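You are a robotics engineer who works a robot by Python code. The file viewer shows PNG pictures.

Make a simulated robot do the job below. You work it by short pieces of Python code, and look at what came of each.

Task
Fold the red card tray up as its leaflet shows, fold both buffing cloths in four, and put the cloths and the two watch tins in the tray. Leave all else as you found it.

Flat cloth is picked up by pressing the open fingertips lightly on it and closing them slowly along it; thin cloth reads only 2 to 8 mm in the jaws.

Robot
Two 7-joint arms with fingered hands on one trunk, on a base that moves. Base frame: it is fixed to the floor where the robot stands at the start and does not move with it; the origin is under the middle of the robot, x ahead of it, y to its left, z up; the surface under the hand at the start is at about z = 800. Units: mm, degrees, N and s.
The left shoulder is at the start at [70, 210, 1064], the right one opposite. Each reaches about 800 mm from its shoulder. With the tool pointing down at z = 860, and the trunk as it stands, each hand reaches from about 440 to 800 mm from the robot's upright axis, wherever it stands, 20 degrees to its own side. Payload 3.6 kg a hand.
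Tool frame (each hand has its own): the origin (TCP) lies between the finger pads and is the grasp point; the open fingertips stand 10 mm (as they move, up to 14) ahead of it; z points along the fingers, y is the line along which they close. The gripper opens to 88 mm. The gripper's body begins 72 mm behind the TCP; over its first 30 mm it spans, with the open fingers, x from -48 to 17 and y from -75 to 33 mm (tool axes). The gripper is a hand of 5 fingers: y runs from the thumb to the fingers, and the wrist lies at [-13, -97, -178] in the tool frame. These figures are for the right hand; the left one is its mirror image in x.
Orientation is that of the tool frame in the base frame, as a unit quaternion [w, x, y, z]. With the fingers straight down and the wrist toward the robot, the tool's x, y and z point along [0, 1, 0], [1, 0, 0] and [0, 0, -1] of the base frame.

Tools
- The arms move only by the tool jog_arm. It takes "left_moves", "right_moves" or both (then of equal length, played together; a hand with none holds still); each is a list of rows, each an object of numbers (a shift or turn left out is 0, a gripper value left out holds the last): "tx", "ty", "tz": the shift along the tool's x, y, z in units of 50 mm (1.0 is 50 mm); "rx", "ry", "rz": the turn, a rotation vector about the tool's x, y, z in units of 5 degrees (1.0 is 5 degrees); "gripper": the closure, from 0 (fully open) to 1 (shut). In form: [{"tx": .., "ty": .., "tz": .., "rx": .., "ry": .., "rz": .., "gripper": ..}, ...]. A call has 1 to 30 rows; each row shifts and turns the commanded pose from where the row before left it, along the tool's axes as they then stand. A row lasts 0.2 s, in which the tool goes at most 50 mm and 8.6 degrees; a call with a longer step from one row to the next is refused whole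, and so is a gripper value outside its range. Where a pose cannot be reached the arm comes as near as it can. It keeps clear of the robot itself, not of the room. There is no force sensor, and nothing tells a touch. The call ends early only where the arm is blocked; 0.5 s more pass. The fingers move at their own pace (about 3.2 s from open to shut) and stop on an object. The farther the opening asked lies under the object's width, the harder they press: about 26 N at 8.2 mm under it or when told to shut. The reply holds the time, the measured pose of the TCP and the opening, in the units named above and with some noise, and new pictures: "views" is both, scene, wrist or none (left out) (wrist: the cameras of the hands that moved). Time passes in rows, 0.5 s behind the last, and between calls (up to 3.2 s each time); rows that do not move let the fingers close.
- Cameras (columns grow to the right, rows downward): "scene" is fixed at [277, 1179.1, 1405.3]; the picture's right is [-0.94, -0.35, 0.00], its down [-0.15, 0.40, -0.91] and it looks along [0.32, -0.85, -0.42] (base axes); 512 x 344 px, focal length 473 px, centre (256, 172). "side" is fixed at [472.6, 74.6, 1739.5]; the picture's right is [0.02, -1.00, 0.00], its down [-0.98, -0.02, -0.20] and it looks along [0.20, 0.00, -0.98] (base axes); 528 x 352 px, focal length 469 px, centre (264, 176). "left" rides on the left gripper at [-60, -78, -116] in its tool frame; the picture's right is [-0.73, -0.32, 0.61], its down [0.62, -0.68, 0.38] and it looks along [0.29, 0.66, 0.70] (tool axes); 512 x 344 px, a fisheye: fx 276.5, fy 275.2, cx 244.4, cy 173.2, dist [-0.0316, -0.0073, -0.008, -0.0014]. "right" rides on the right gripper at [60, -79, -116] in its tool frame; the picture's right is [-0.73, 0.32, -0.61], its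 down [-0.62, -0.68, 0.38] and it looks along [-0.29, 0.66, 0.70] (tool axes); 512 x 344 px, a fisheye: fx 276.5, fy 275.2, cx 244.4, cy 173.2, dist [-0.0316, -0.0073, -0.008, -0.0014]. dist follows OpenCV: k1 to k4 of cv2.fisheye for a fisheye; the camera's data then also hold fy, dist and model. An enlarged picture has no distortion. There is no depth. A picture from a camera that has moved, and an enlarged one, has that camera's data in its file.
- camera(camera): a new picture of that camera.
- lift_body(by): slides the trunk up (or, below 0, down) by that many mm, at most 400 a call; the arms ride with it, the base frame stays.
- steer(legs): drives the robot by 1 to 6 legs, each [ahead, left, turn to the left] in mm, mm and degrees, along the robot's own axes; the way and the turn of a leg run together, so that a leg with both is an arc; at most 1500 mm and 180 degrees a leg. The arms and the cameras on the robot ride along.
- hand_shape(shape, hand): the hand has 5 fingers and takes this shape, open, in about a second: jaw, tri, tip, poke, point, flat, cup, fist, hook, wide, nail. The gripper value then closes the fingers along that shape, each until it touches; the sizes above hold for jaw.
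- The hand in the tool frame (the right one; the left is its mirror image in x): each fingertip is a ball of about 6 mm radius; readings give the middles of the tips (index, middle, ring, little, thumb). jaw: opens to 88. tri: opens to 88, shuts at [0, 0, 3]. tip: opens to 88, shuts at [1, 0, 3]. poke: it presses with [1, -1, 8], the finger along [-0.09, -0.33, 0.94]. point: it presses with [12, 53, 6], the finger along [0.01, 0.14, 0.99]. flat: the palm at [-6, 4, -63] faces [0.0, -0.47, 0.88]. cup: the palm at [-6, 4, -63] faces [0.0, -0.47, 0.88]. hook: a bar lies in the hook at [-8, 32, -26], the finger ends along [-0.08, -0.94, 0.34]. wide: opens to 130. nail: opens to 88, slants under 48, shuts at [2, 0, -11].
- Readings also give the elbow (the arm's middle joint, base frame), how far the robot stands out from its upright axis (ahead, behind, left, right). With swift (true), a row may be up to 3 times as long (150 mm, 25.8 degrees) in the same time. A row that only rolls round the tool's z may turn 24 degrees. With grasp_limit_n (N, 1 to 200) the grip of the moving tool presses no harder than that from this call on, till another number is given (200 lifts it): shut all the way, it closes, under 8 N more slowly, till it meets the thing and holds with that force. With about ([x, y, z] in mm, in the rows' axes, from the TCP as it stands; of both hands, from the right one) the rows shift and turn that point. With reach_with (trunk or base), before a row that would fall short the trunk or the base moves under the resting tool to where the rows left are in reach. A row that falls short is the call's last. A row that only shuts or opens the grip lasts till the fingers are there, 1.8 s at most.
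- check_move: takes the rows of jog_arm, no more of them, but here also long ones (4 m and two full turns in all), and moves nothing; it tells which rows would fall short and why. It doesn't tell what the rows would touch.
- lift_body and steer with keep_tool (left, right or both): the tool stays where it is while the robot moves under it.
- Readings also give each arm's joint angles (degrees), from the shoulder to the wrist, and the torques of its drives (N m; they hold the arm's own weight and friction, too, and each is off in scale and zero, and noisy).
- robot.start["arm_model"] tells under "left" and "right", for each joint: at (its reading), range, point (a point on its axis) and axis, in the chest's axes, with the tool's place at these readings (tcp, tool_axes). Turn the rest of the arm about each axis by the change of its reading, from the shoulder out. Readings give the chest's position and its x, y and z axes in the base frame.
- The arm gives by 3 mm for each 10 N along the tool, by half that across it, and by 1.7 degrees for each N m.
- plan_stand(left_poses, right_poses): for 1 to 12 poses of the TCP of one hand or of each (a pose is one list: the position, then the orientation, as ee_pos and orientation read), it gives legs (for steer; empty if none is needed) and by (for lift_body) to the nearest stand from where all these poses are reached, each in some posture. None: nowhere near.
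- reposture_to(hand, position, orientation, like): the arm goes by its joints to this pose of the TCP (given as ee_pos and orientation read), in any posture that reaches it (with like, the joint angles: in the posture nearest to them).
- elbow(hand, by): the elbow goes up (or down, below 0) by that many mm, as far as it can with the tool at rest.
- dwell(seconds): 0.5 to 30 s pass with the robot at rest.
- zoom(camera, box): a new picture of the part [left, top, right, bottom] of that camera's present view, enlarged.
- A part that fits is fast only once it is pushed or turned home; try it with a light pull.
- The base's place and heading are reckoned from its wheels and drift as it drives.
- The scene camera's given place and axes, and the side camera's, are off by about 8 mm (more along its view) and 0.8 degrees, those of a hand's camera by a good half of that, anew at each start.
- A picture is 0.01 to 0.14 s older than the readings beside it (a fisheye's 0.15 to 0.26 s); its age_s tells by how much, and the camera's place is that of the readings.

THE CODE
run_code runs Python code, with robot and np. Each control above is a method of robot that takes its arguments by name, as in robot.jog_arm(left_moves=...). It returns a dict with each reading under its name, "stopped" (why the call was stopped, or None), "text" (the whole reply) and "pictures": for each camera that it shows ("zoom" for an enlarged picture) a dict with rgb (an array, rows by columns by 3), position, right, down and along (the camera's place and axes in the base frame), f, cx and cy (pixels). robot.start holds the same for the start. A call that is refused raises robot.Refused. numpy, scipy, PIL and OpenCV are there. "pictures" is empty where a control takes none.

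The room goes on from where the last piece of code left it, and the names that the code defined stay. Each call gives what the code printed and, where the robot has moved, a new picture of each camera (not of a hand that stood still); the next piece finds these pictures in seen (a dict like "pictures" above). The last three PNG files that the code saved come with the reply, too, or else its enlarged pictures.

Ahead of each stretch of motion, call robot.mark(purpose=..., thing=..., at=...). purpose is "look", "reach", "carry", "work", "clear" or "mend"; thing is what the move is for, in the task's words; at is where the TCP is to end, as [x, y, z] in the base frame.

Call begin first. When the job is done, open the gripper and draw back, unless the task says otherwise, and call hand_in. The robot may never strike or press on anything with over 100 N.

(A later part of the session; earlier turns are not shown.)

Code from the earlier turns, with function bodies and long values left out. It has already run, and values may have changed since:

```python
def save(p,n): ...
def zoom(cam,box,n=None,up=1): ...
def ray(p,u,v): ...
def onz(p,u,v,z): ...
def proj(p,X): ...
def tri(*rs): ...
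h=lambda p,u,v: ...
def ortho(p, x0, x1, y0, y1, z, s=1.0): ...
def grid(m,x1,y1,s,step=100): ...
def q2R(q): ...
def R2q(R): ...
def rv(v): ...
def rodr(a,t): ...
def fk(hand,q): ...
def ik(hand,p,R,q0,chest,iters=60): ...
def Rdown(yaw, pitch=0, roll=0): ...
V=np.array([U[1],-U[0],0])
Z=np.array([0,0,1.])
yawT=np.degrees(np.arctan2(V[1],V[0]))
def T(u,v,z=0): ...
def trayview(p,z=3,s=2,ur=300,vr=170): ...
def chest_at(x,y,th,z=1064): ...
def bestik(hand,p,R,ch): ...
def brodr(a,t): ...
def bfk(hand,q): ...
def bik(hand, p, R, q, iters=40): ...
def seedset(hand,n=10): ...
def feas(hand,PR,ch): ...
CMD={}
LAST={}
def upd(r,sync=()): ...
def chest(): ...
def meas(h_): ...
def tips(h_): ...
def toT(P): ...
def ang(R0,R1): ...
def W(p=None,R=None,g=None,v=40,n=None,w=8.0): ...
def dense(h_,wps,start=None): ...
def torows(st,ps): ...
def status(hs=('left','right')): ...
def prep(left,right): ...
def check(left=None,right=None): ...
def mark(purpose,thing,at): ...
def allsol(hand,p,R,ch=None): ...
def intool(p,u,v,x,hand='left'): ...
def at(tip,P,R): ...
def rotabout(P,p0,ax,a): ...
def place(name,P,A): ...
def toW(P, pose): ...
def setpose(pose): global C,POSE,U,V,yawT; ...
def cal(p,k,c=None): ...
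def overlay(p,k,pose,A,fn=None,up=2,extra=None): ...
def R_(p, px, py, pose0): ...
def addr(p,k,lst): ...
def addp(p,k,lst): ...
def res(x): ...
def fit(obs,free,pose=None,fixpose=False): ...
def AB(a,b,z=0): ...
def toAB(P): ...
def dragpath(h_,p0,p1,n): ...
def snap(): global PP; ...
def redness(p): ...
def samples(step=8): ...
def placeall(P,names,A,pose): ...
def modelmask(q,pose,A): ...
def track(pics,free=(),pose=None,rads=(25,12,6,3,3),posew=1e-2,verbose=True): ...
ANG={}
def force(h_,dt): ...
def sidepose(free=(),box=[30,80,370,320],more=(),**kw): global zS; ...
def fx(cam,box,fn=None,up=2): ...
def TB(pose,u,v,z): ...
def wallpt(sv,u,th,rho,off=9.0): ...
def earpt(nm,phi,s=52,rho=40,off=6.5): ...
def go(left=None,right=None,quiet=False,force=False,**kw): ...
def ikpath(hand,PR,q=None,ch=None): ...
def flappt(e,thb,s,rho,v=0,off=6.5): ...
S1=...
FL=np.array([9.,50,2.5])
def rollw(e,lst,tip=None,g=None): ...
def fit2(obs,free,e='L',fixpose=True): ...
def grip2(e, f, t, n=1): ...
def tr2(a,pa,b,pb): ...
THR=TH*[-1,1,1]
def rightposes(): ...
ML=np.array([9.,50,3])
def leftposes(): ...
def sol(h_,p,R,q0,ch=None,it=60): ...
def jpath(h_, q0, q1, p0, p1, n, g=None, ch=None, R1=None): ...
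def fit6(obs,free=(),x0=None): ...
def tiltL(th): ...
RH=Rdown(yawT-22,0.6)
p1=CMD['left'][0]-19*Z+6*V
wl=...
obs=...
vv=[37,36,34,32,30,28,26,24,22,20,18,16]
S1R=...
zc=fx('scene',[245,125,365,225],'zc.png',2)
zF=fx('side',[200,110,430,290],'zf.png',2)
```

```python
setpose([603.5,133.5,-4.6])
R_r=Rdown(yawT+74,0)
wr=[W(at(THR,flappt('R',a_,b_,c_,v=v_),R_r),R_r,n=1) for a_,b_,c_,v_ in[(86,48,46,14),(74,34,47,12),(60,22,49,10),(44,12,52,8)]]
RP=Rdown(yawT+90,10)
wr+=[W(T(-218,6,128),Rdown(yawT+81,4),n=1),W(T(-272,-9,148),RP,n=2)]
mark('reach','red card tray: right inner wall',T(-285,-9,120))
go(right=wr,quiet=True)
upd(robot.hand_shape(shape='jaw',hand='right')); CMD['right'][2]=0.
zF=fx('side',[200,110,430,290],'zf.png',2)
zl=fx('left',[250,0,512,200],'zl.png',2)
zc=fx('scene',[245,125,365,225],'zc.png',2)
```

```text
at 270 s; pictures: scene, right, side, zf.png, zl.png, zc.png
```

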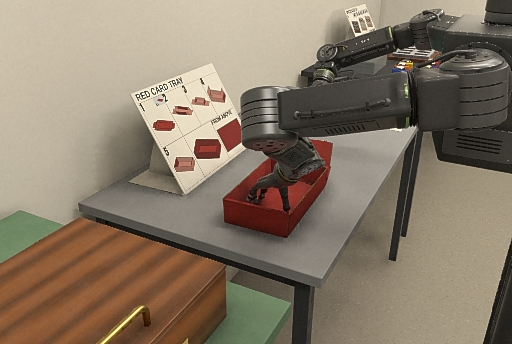

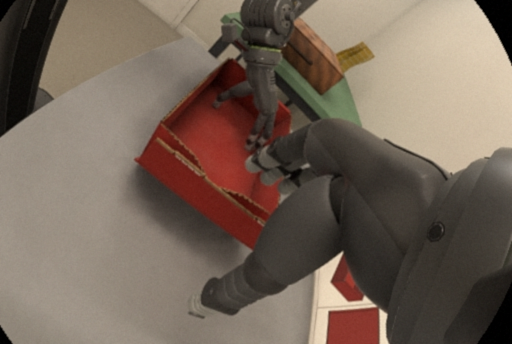

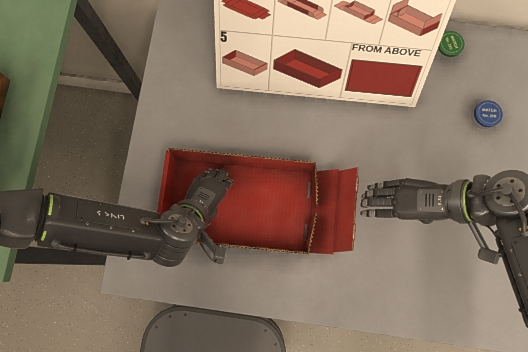

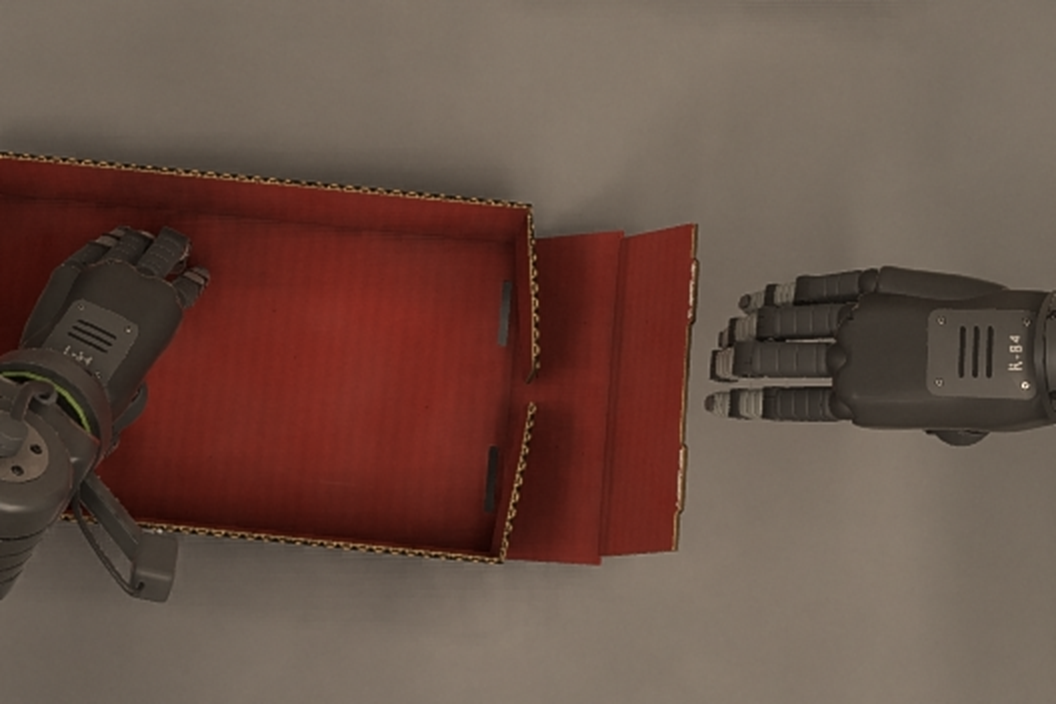

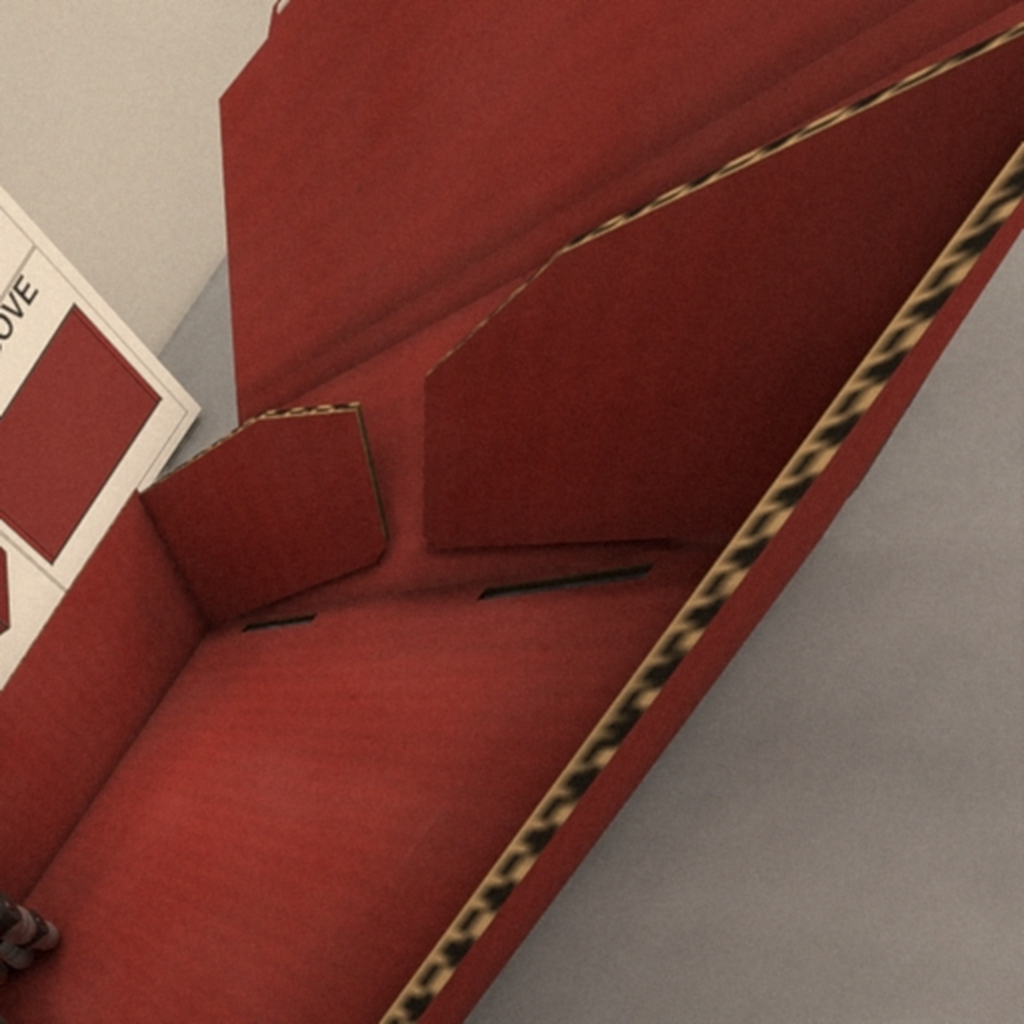

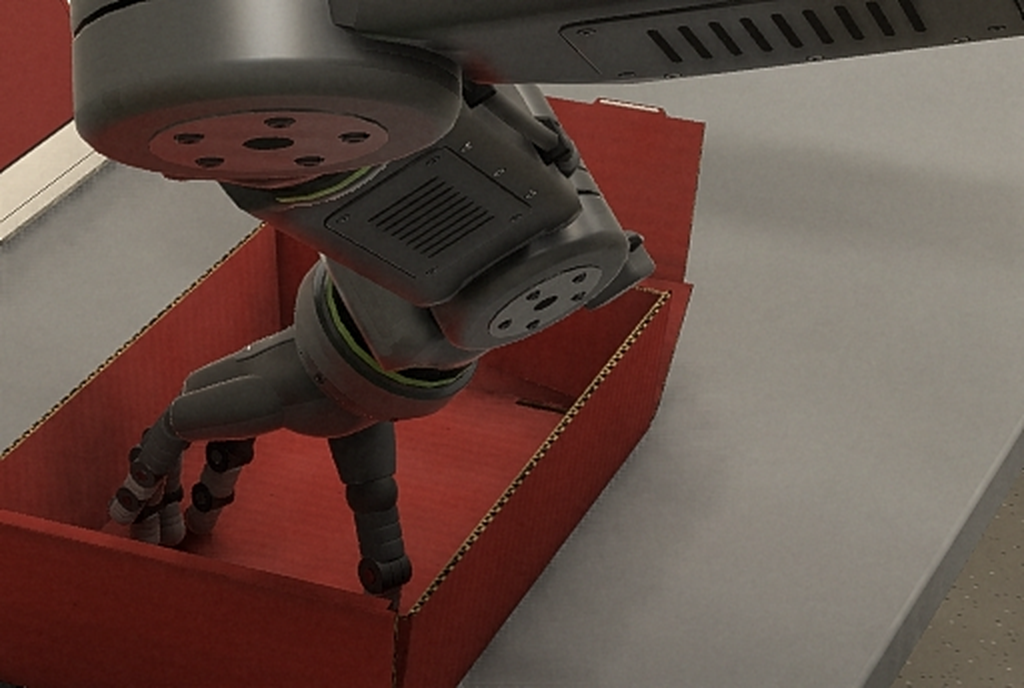

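```python
ANG.update(oR=45,sR=12,iR=10)
obs=[(zF,'side','wF',(-142.5,143.5,1.5),(529,205)),(zF,'side','wN',(-142.5,-143.5,1.5),(502,560)),
(zF,'side','iR',(-275.5,-75.3,3),(673,550)),(zF,'side','iR',(-275.5,75.3,3),(693,224)),(zF,'side','oR',(-208,-82.5,3),(599,564)),(zF,'side','oR',(-208,82.5,3),(622,232)),
(zF,'side','floor',(-139,60,3),(507,281)),(zF,'side','floor',(-139,26.5,3),(502,347)),(zF,'side','floor',(-139,-26.5,3),(494,447)),(zF,'side','floor',(-139,-60,3),(489,513)),
(zc,'scene','wN',(142.5,-143.5,1.5),(412,613)),(zc,'scene','wN',(-142.5,-143.5,1.5),(668,295)),(zc,'scene','iR',(-275.5,-75.3,3),(704,124)),(zc,'scene','oR',(-208,-82.5,3),(690,286)),(zl,'left','iR',(-275.5,75.3,3),(220,100))]
fit2(obs,['wF','wN','oR','sR','iR'],e='R',fixpose=False)
print('tip',toT(toW(place('iR',[(-279,0,0)],ANG),POSE)[0]))
FR=FL*[-1,1,1]
RP=Rdown(yawT+90,10); R_r=Rdown(yawT+90,25)
lst=[(50,24,50,12),(58,31,50,15),(66,38,50,19),(74,45,49,23),(82,51,48,25)]
wr=[W(at(FR,T(-238,0,125),RP),RP,n=2),W(at(FR,T(-236,0,95),RP),RP,n=2)]+rollw('R',lst)+[W(at(FR,T(-u_,0,z_),R_r),R_r,n=1) for u_,z_ in[(112,103),(104,94),(99,85),(97,78),(97,72)]]
print([toT(w['p']+w['R']@FR).round().tolist() for w in wr])
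r=check(right=wr)
```

```text
pose [602.6 133.4  -4. ] {'wF': 86.4, 'wN': 87.6, 'oR': 43.4, 'sR': 8.3, 'iR': 19.6} res [0.3 0.2 0.6 0.8 0.3 0.4 0.4 1.2 0.3 0.5 0.2 2.2 0.4 1.6 1. ]
tip [-218.3    0.   111.3]
[[-238.0, -0.0, 125.0], [-236.0, -0.0, 95.0], [-211.0, 0.0, 102.0], [-190.0, -0.0, 112.0], [-168.0, 0.0, 118.0], [-146.0, 0.0, 117.0], [-125.0, 0.0, 113.0], [-112.0, -0.0, 103.0], [-104.0, 0.0, 94.0], [-99.0, 0.0, 85.0], [-97.0, 0.0, 78.0], [-97.0, 0.0, 72.0]]
14 rows; every row is in reach
right fingertips at the last pose, as now bent (base frame): [[582.0, 36.0, 872.0], [596.0, 36.0, 871.0], [610.0, 34.0, 874.0], [622.0, 25.0, 888.0], [580.0, -54.0, 831.0]]
at 272 s; pictures: scene, side
```

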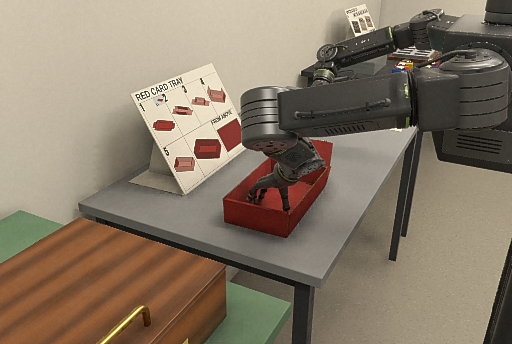

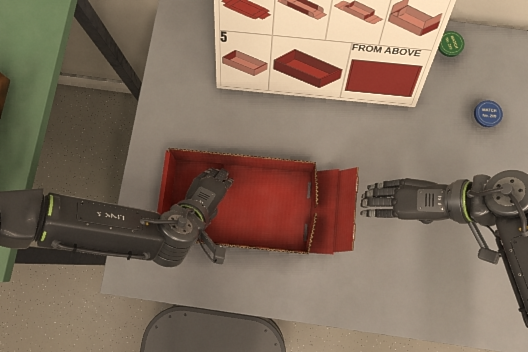

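```python
mark('work','red card tray: right inner wall',wr[-1]['p'])
go(right=wr,left=[W(CMD['left'][0]-2*Z,n=2)])
print([toT(t).round(1) for t in tips('right')])
zF=fx('side',[200,110,430,290],'zf.png',2)
zl=fx('left',[250,0,512,200],'zl.png',2)
zr=fx('right',[20,40,320,340],'zr.png',2)
```

```text
left p [607.3 176.2 811.2] T [43.   1.7 11.2] dev [ 1.2 -2.2  6.2] dang 1.1 w 77.2 q [  80.   18. -122.   99.   26.  -55.   99.] el [516.0, 474.0, 1149.0]
right p [583.4  -9.9 854.1] T [-144.3   -9.1   54.1] dev [-0.1 -1.   1. ] dang 0.3 w 80.6 q [  72.   50. -108.   72.  -16.   58.   66.] el [346.0, -218.0, 1139.0]
[array([-97.9, -14.5,  73.1]), array([-96.1,  -0.2,  73.1]), array([-99.2,  13.8,  75. ]), array([-107.7,   27. ,   88.1]), array([-189.8,   -8.6,   32.7])]
at 278 s; pictures: scene, right, side, zf.png, zl.png, zr.png
```

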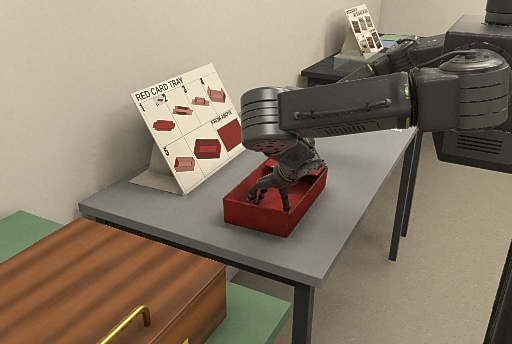

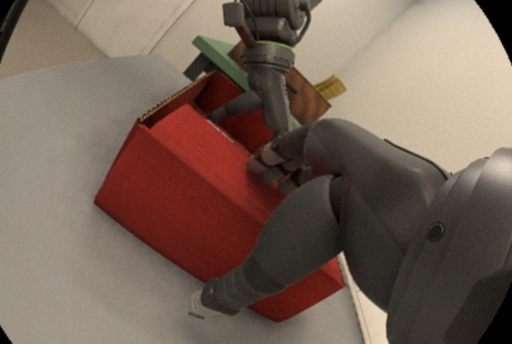

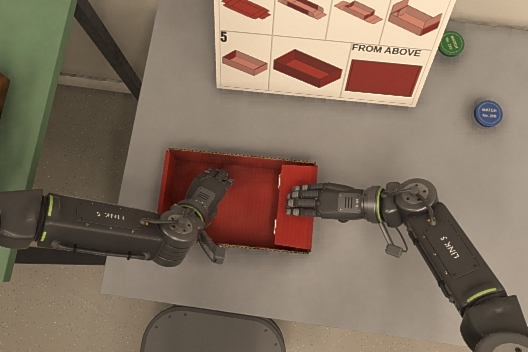

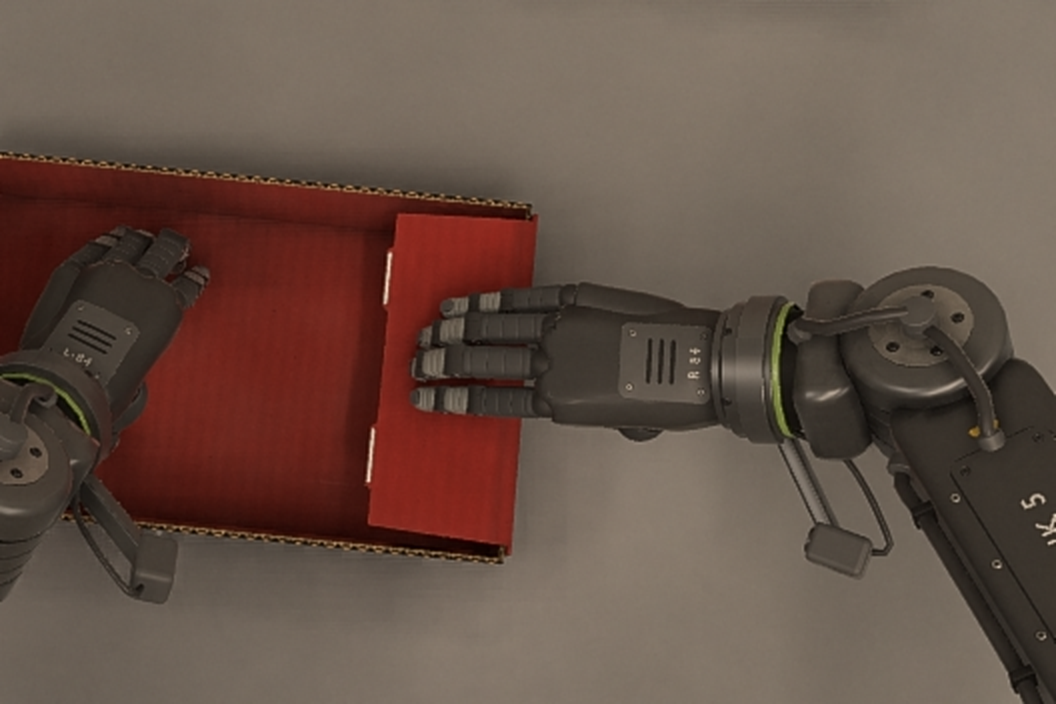

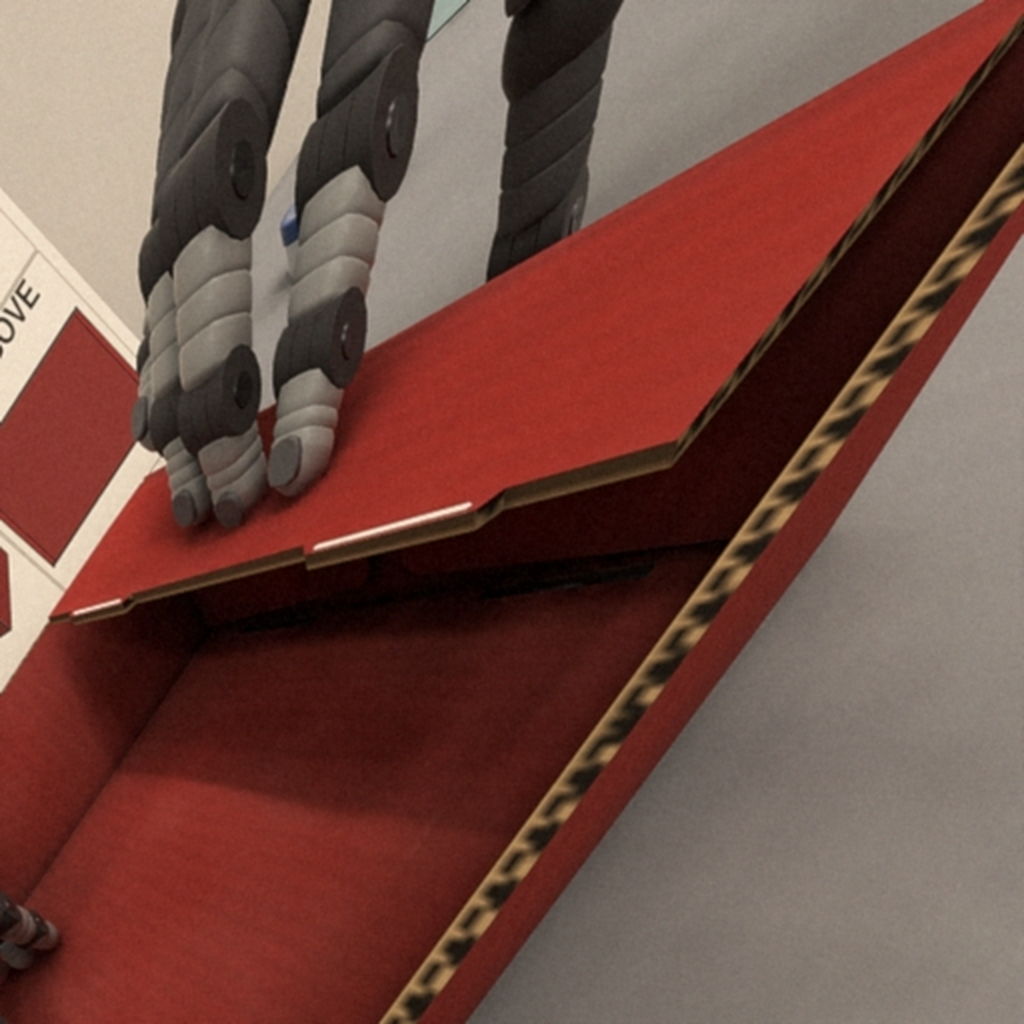

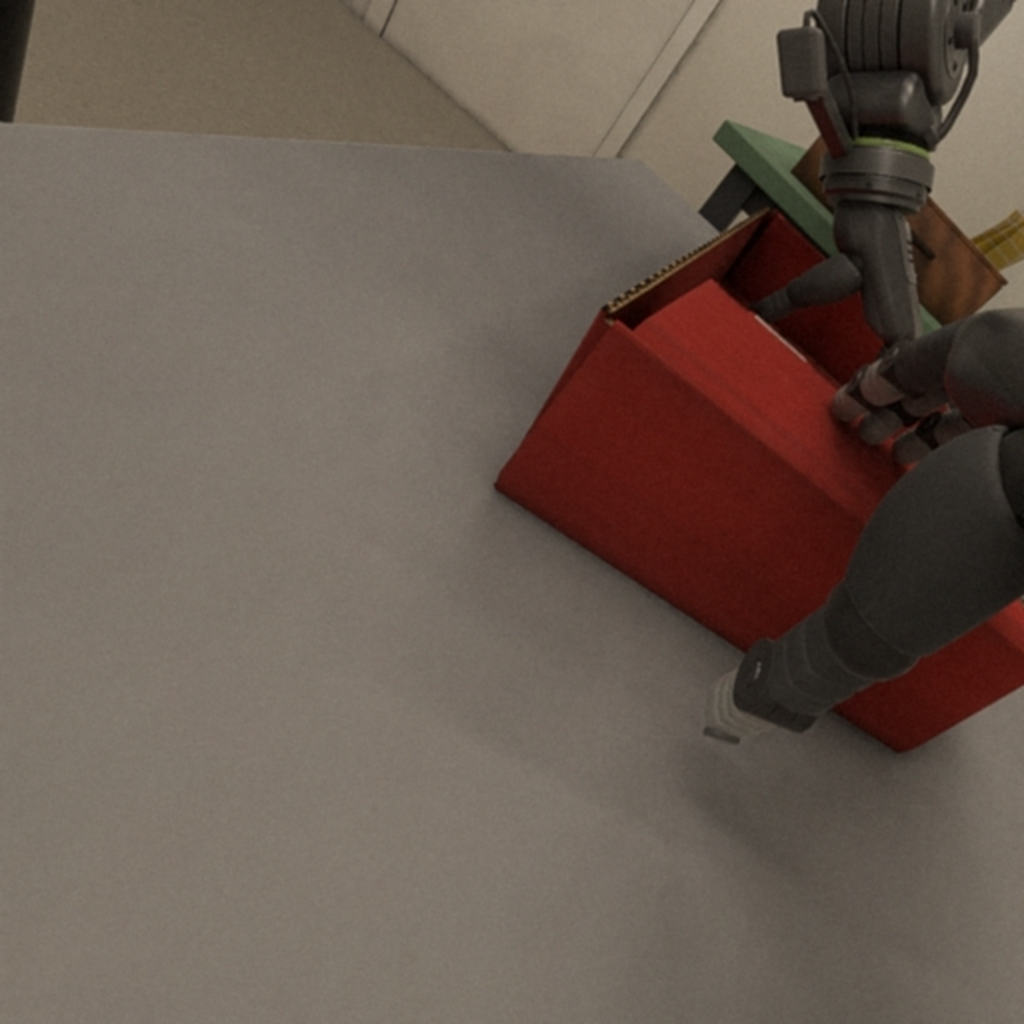

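```python
RPR=Rdown(yawT+90,0)
wr=[grip2('R',(96,66),(171,36),3),grip2('R',(95,58),(158,42),3),grip2('R',(100,46),(156,38),2),grip2('R',(110,36),(156,33),2),grip2('R',(121,29),(155,28),2),W(T(-141.5,-9,27),RPR,g=0.92,n=3),W(n=2)]
mark('work','red card tray: right inner wall',wr[-2]['p'])
go(right=wr,grasp_limit_n=26)
print([toT(t).round(1) for t in tips('right')])
zF=fx('side',[270,150,350,260],'zf.png',2)
zl=fx('left',[280,0,500,100],'zl.png',2)
zr=fx('right',[60,40,260,240],'zr.png',2)
```

```text
right p [583.9  -5.7 827.9] T [-140.1   -8.9   27.9] dev [0.2 1.4 0.9] dang 0.2 w 25.4 q [  87.   44. -126.   83.  -38.   39.   90.] el [379.0, -202.0, 1186.0]
[array([-120.2,  -13.9,   25.6]), array([-119.8,   -0.7,   25.7]), array([-119.3,   14.7,   27.3]), array([-124.6,   27.1,   38.3]), array([-152.3,  -10.2,   26.4])]
at 284 s; pictures: scene, right, side, zf.png, zl.png, zr.png
```

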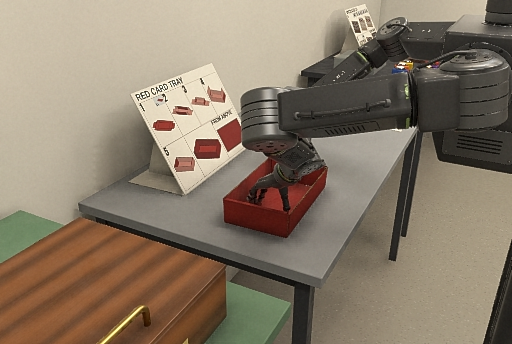

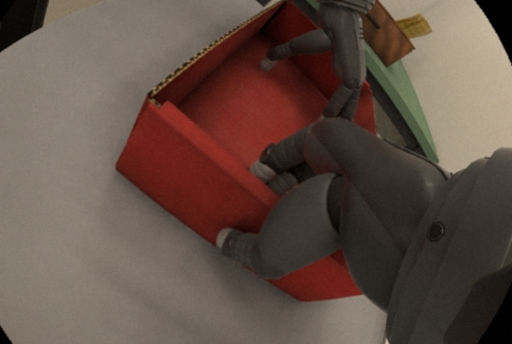

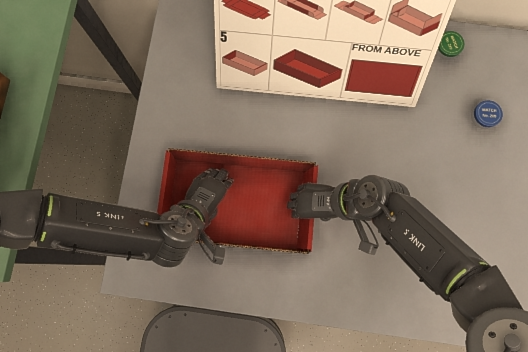

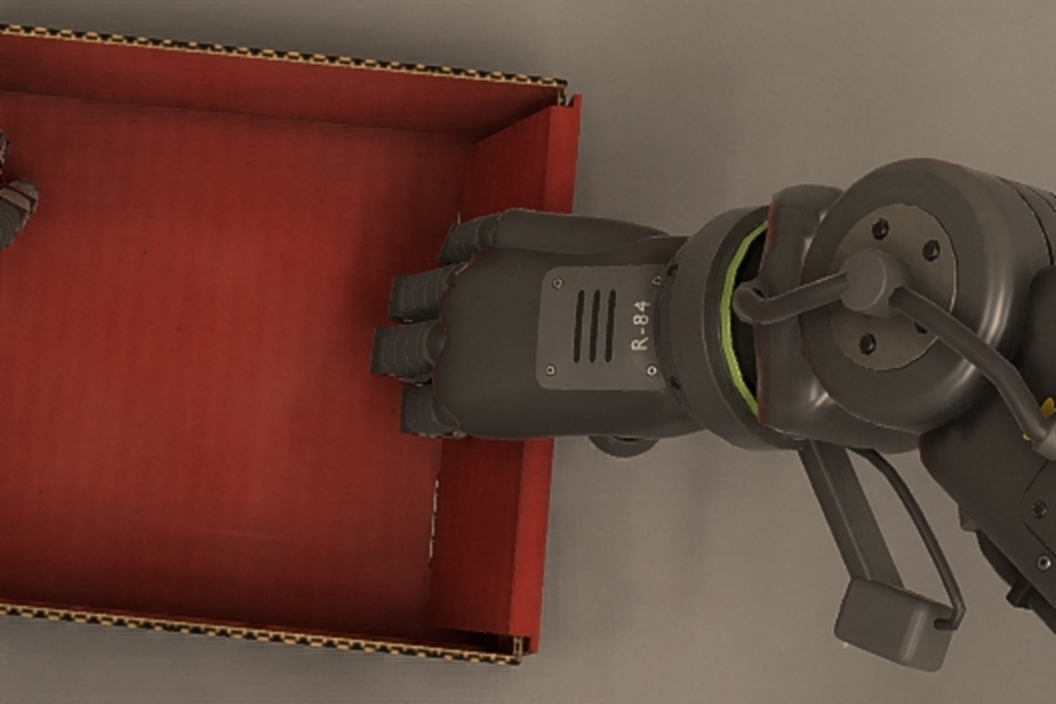

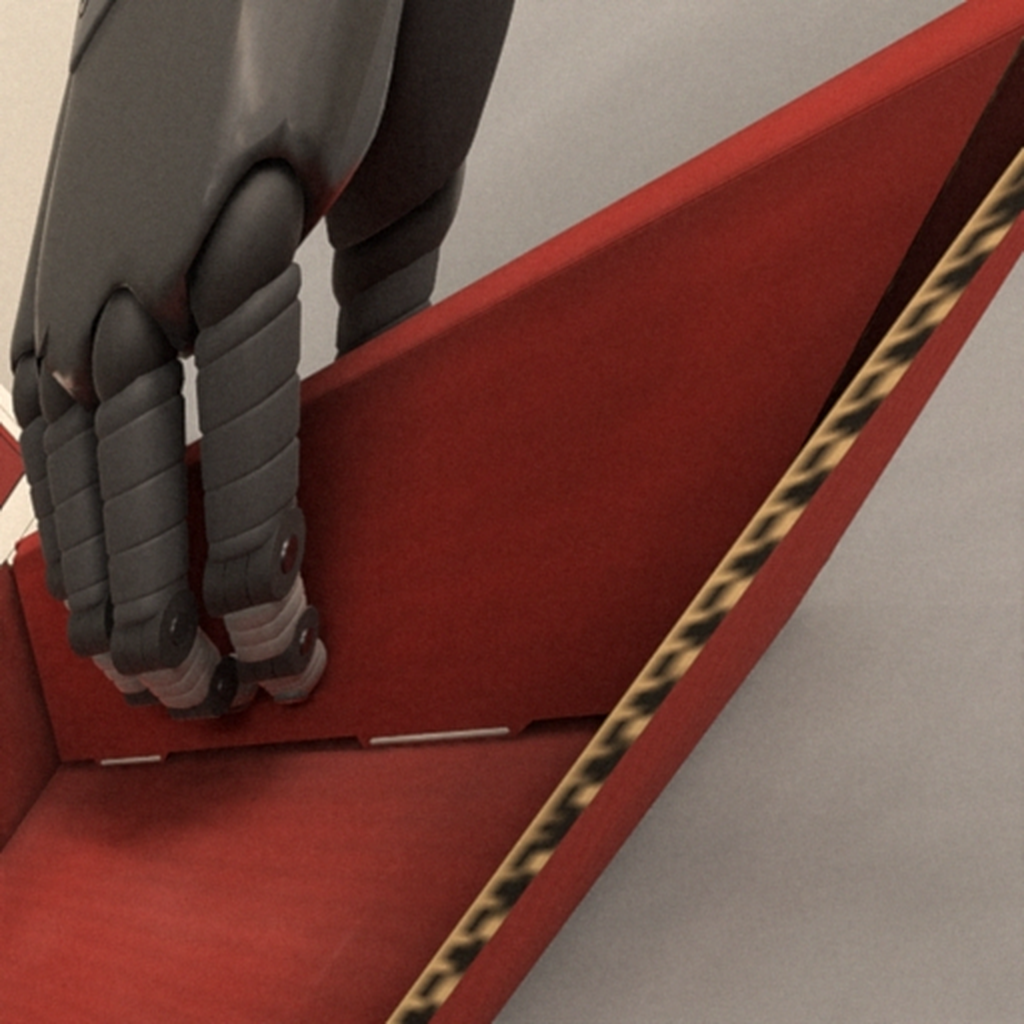

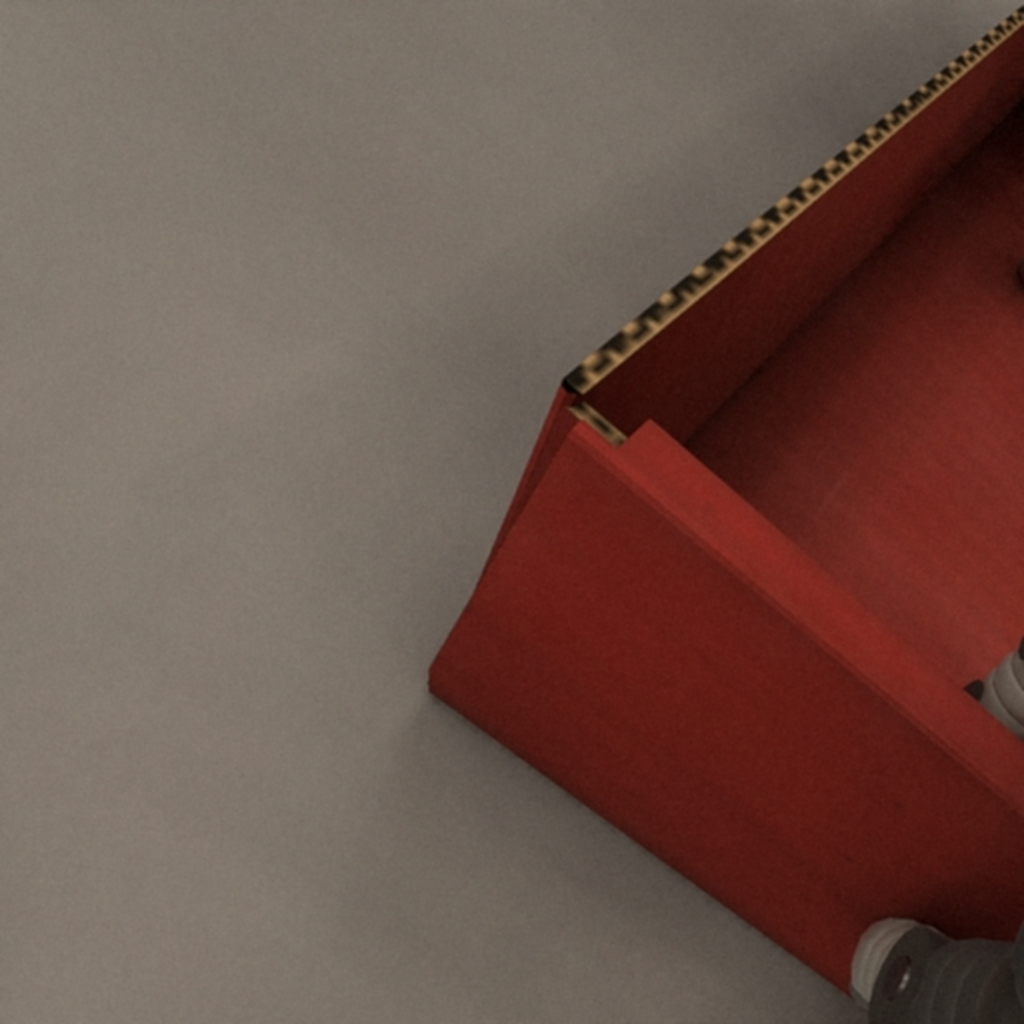

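```python
zl=fx('left',[395,0,455,45],'zl.png',2)
zF=fx('side',[280,215,325,260],'zf.png',2)
zr=fx('right',[135,75,195,135],'zr.png',2)
print(LAST['right_joint torques'])
```

```text
[13.81, 3.28, 3.23, -3.56, -0.4, 0.23, 0.24]
at 288 s; pictures: zl.png, zf.png, zr.png
```

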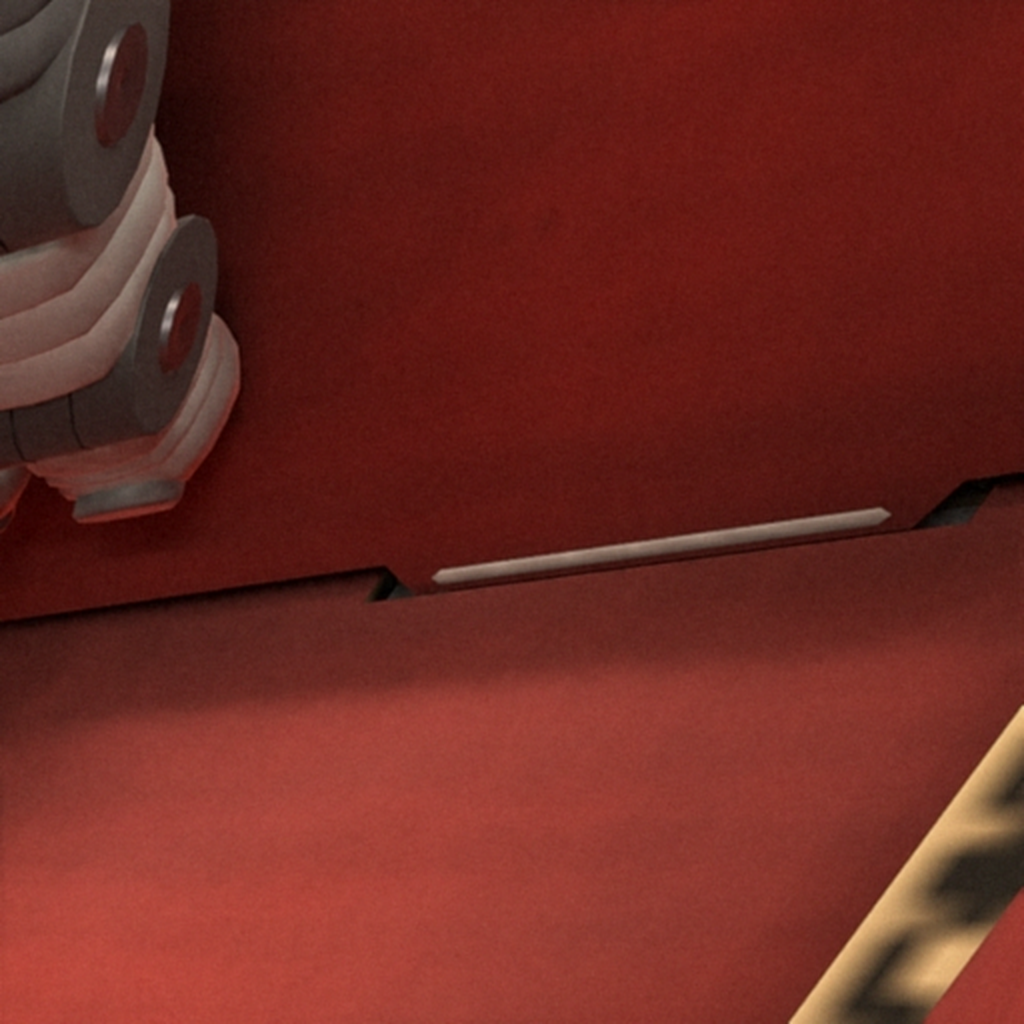

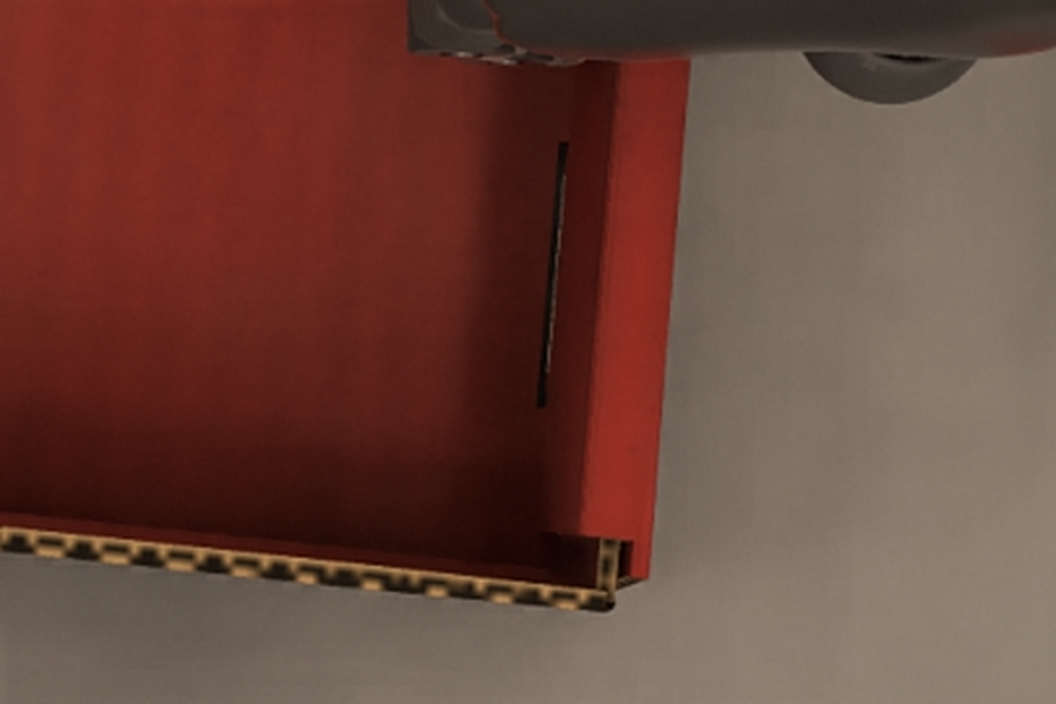

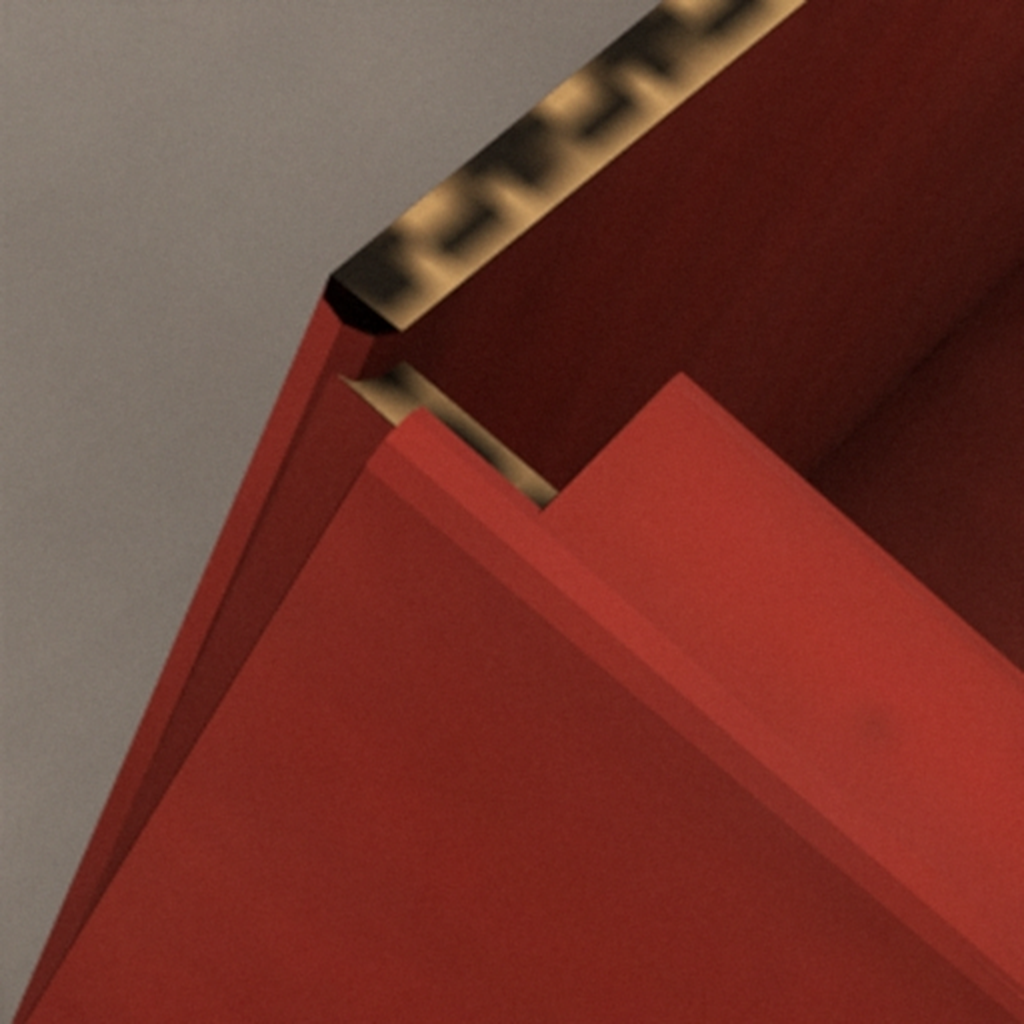

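```python
q=cal(zr,'right'); o,d=ray(q,682/2,372/2); print([toT(o+d*(800+z_-o[2])/d[2]).round(1) for z_ in(66,67.5,69)])
q=cal(zl,'left'); 
for px in[(368,602),(968,523)]:
    o,d=ray(q,px[0]/2,px[1]/2); print(toT(o+d*(803-o[2])/d[2]).round(1))
Rq=Rdown(yawT-20,12)
wl=[W(T(50,-3,50),n=2),W(T(35,-20,105),Rdown(yawT-21,5),n=2),W(at(ML,T(-60,-50,118),Rq),Rq,v=45),W(at(ML,T(-125,-55,100),Rq),Rq,n=2),W(at(ML,T(-139.5,-55,87),Rq),Rq,n=1),W(at(ML,T(-139.5,-55,78),Rq),Rq,n=1)]
r=check(left=wl+[W(at(ML,T(-139.5,-55,56),Rq),Rq,n=2)])
mark('reach','red card tray: top of the right inner wall',wl[-1]['p'])
go(left=wl)
print([toT(t).round(1) for t in tips('left')])
zl=fx('left',[160,90,340,270],'zl.png',2)
zr=fx('right',[110,50,290,230],'zr.png',2)
```

```text
[array([-134.2,  -78.8,   66. ]), array([-135.8,  -78.6,   67.5]), array([-137.4,  -78.4,   69. ])]
[-134.1  -26.1    3. ]
[-133.9  -59.5    3. ]
13 rows; every row is in reach
left fingertips at the last pose, as now bent (base frame): [[530.0, -16.0, 855.0], [538.0, -4.0, 856.0], [543.0, 9.0, 858.0], [543.0, 23.0, 874.0], [447.0, 26.0, 837.0]]
left p [488.8   8.7 870.7] T [-132.4 -104.7   70.7] dev [-0.2 -1.4  0.2] dang 0.2 w 86.8 q [  79.  -13. -118.   98.   26.  -81.  113.] el [490.0, 313.0, 1147.0]
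[array([-153.7,  -61.8,   77.7]), array([-141.2,  -55.2,   77.4]), array([-128.4,  -50.8,   79.7]), array([-113.2,  -51.8,   95.8]), array([-116.2, -150.4,   59.3])]
at 293 s; pictures: scene, right, left, side, zl.png, zr.png
```

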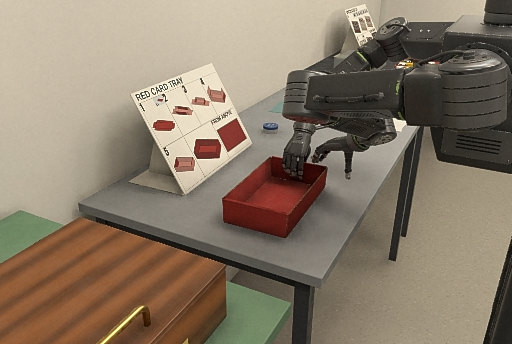

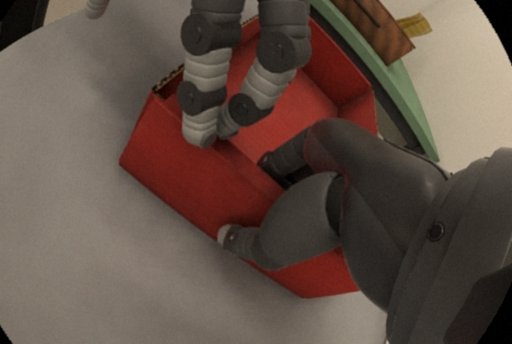

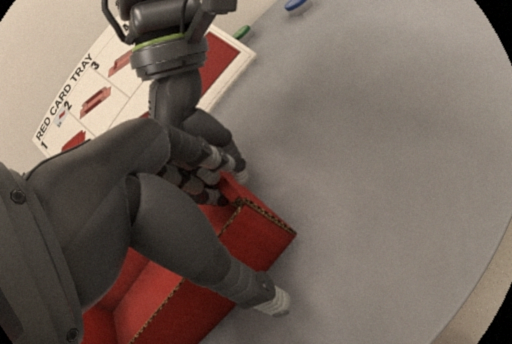

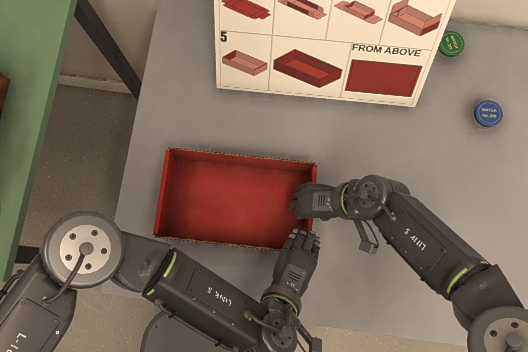

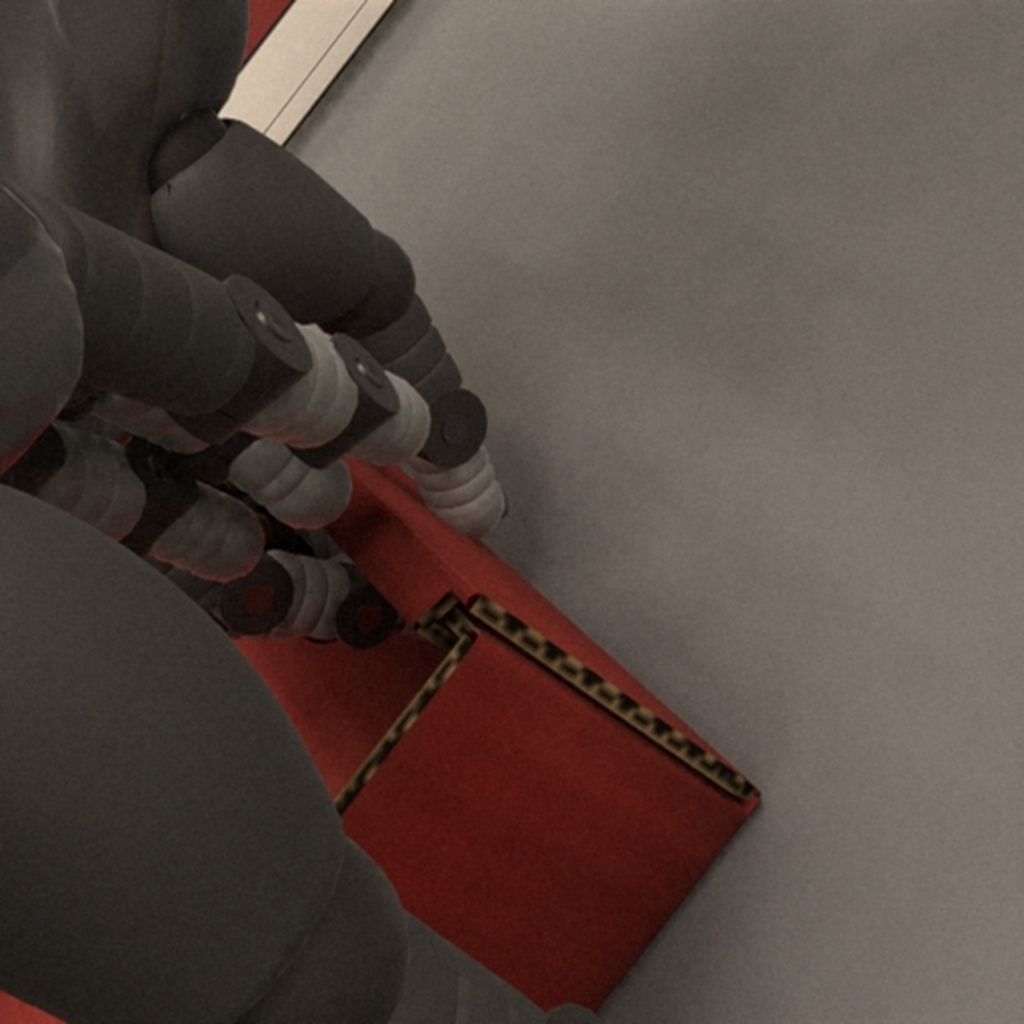

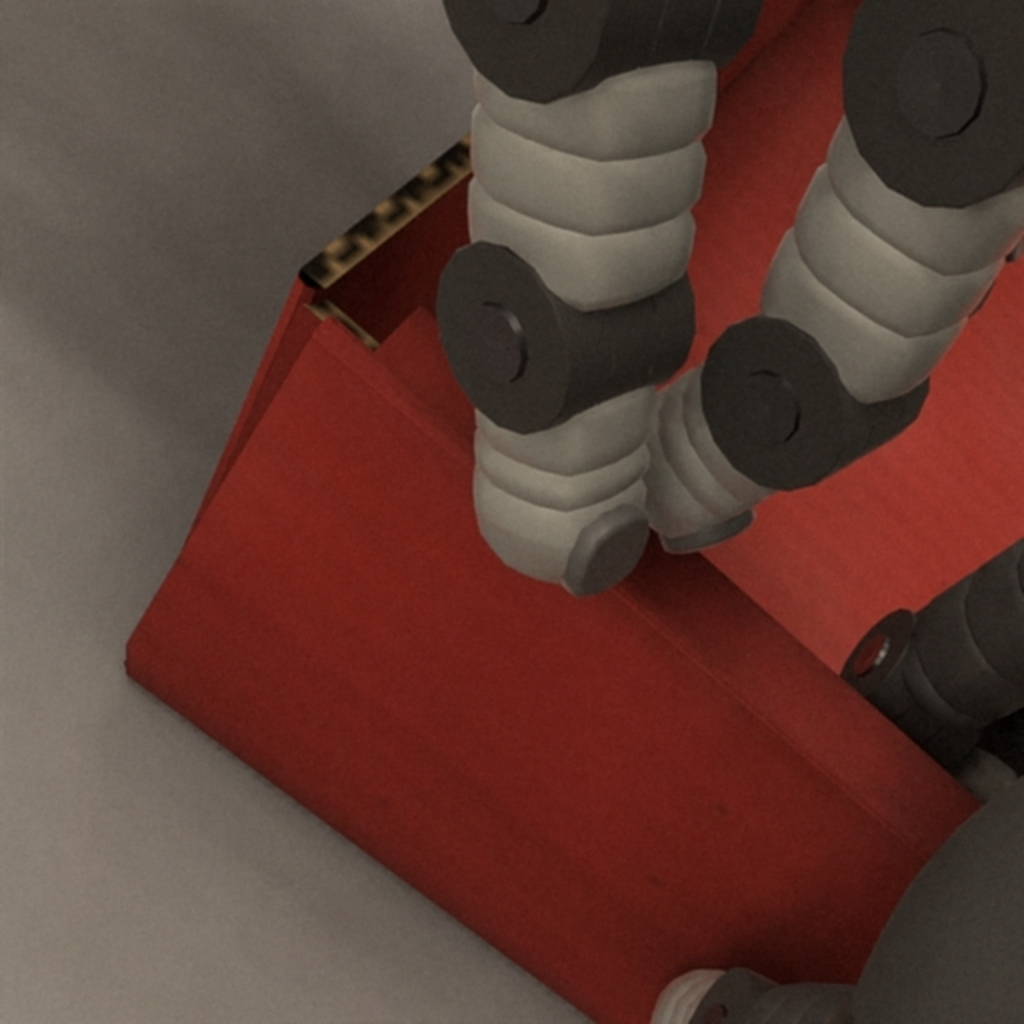

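```python
X,e=tr2((zl,'left'),(417,622),(zr,'right'),(420,307)); print('apex corner',toT(X).round(1),e)
X2,e=tr2((zl,'left'),(758,797),(zr,'right'),(126,662)); print('bottom corner',toT(X2).round(1),e)
q=cal(zr,'right'); o,d=ray(q,841/2,673/2); print('apex further',toT(o+d*(X[2]-o[2])/d[2]).round(1))
print([toT(t).round(1) for t in tips('right')],LAST['right_grip_width'])
```

```text
apex corner [-136.3  -78.7   66.7] [np.float64(0.8254149516806019), np.float64(0.825414951680603)]
bottom corner [-142.9  -82.2    2.2] [np.float64(0.8730628771927011), np.float64(0.8730628771927975)]
apex further [-134.7  -30.2   66.7]
[array([-132.6,  -13.7,   24.4]), array([-132.5,    0.5,   24.1]), array([-131.5,   15.6,   26.7]), array([-126.9,   26.7,   37.8]), array([-150.3,   -9.3,   24.8])] 8.7
at 293 s; pictures: none, as the robot has not moved
```

```python
Rq=Rdown(yawT-31,6)
wl=[W(at(ML,T(-136.2,-56,76),Rq),Rq,n=2),W(at(ML,T(-136.2,-56,68),Rq),Rq,n=2),W(at(ML,T(-136.0,-56.5,57),Rq),Rq,n=4),W(n=1)]
mark('work','red card tray: top of the right inner wall',at(ML,T(-136.2,-56,71),Rq))
r=go(left=wl,right=[W(n=4),W(CMD['right'][0]-2*Z,n=2)],grasp_limit_n=14)
print([toT(t).round(1) for t in tips('left')]); print(r['left_joint torques']); print([k for k in r.keys() if 'left' not in k and 'right' not in k])
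zl=fx('left',[210,170,280,240],'zl.png',2)
zF=fx('side',[280,150,340,190],'zf.png',2)
```

```text
left p [489.   20.4 866.1] T [-120.7 -105.4   66.1] dev [-1.5 -2.7 11.3] dang 3.0 w 87.1 q [  67.   -1. -106.  101.   17.  -76.   89.] el [490.0, 372.0, 1088.0]
right p [582.7  -7.3 825.2] T [-141.8  -10.    25.2] dev [-1.  -0.2  0.2] dang 0.2 w 8.7 q [  86.   44. -126.   82.  -37.   40.   89.] el [380.0, -200.0, 1183.0]
[array([-150.3,  -67.2,   70.5]), array([-141.3,  -56.2,   71.8]), array([-127.6,  -51.3,   72.5]), array([-113.1,  -48.7,   89. ]), array([ -95.5, -147.4,   57.3])]
[5.09, 3.58, -1.51, -3.65, 2.41, -0.29, 0.07]
['stopped', 'text', 'clock', 'robot x, y, heading', 'stands out', 'chest position', 'chest axes', 'pictures']
at 295 s; pictures: scene, left, side, zl.png, zf.png
```

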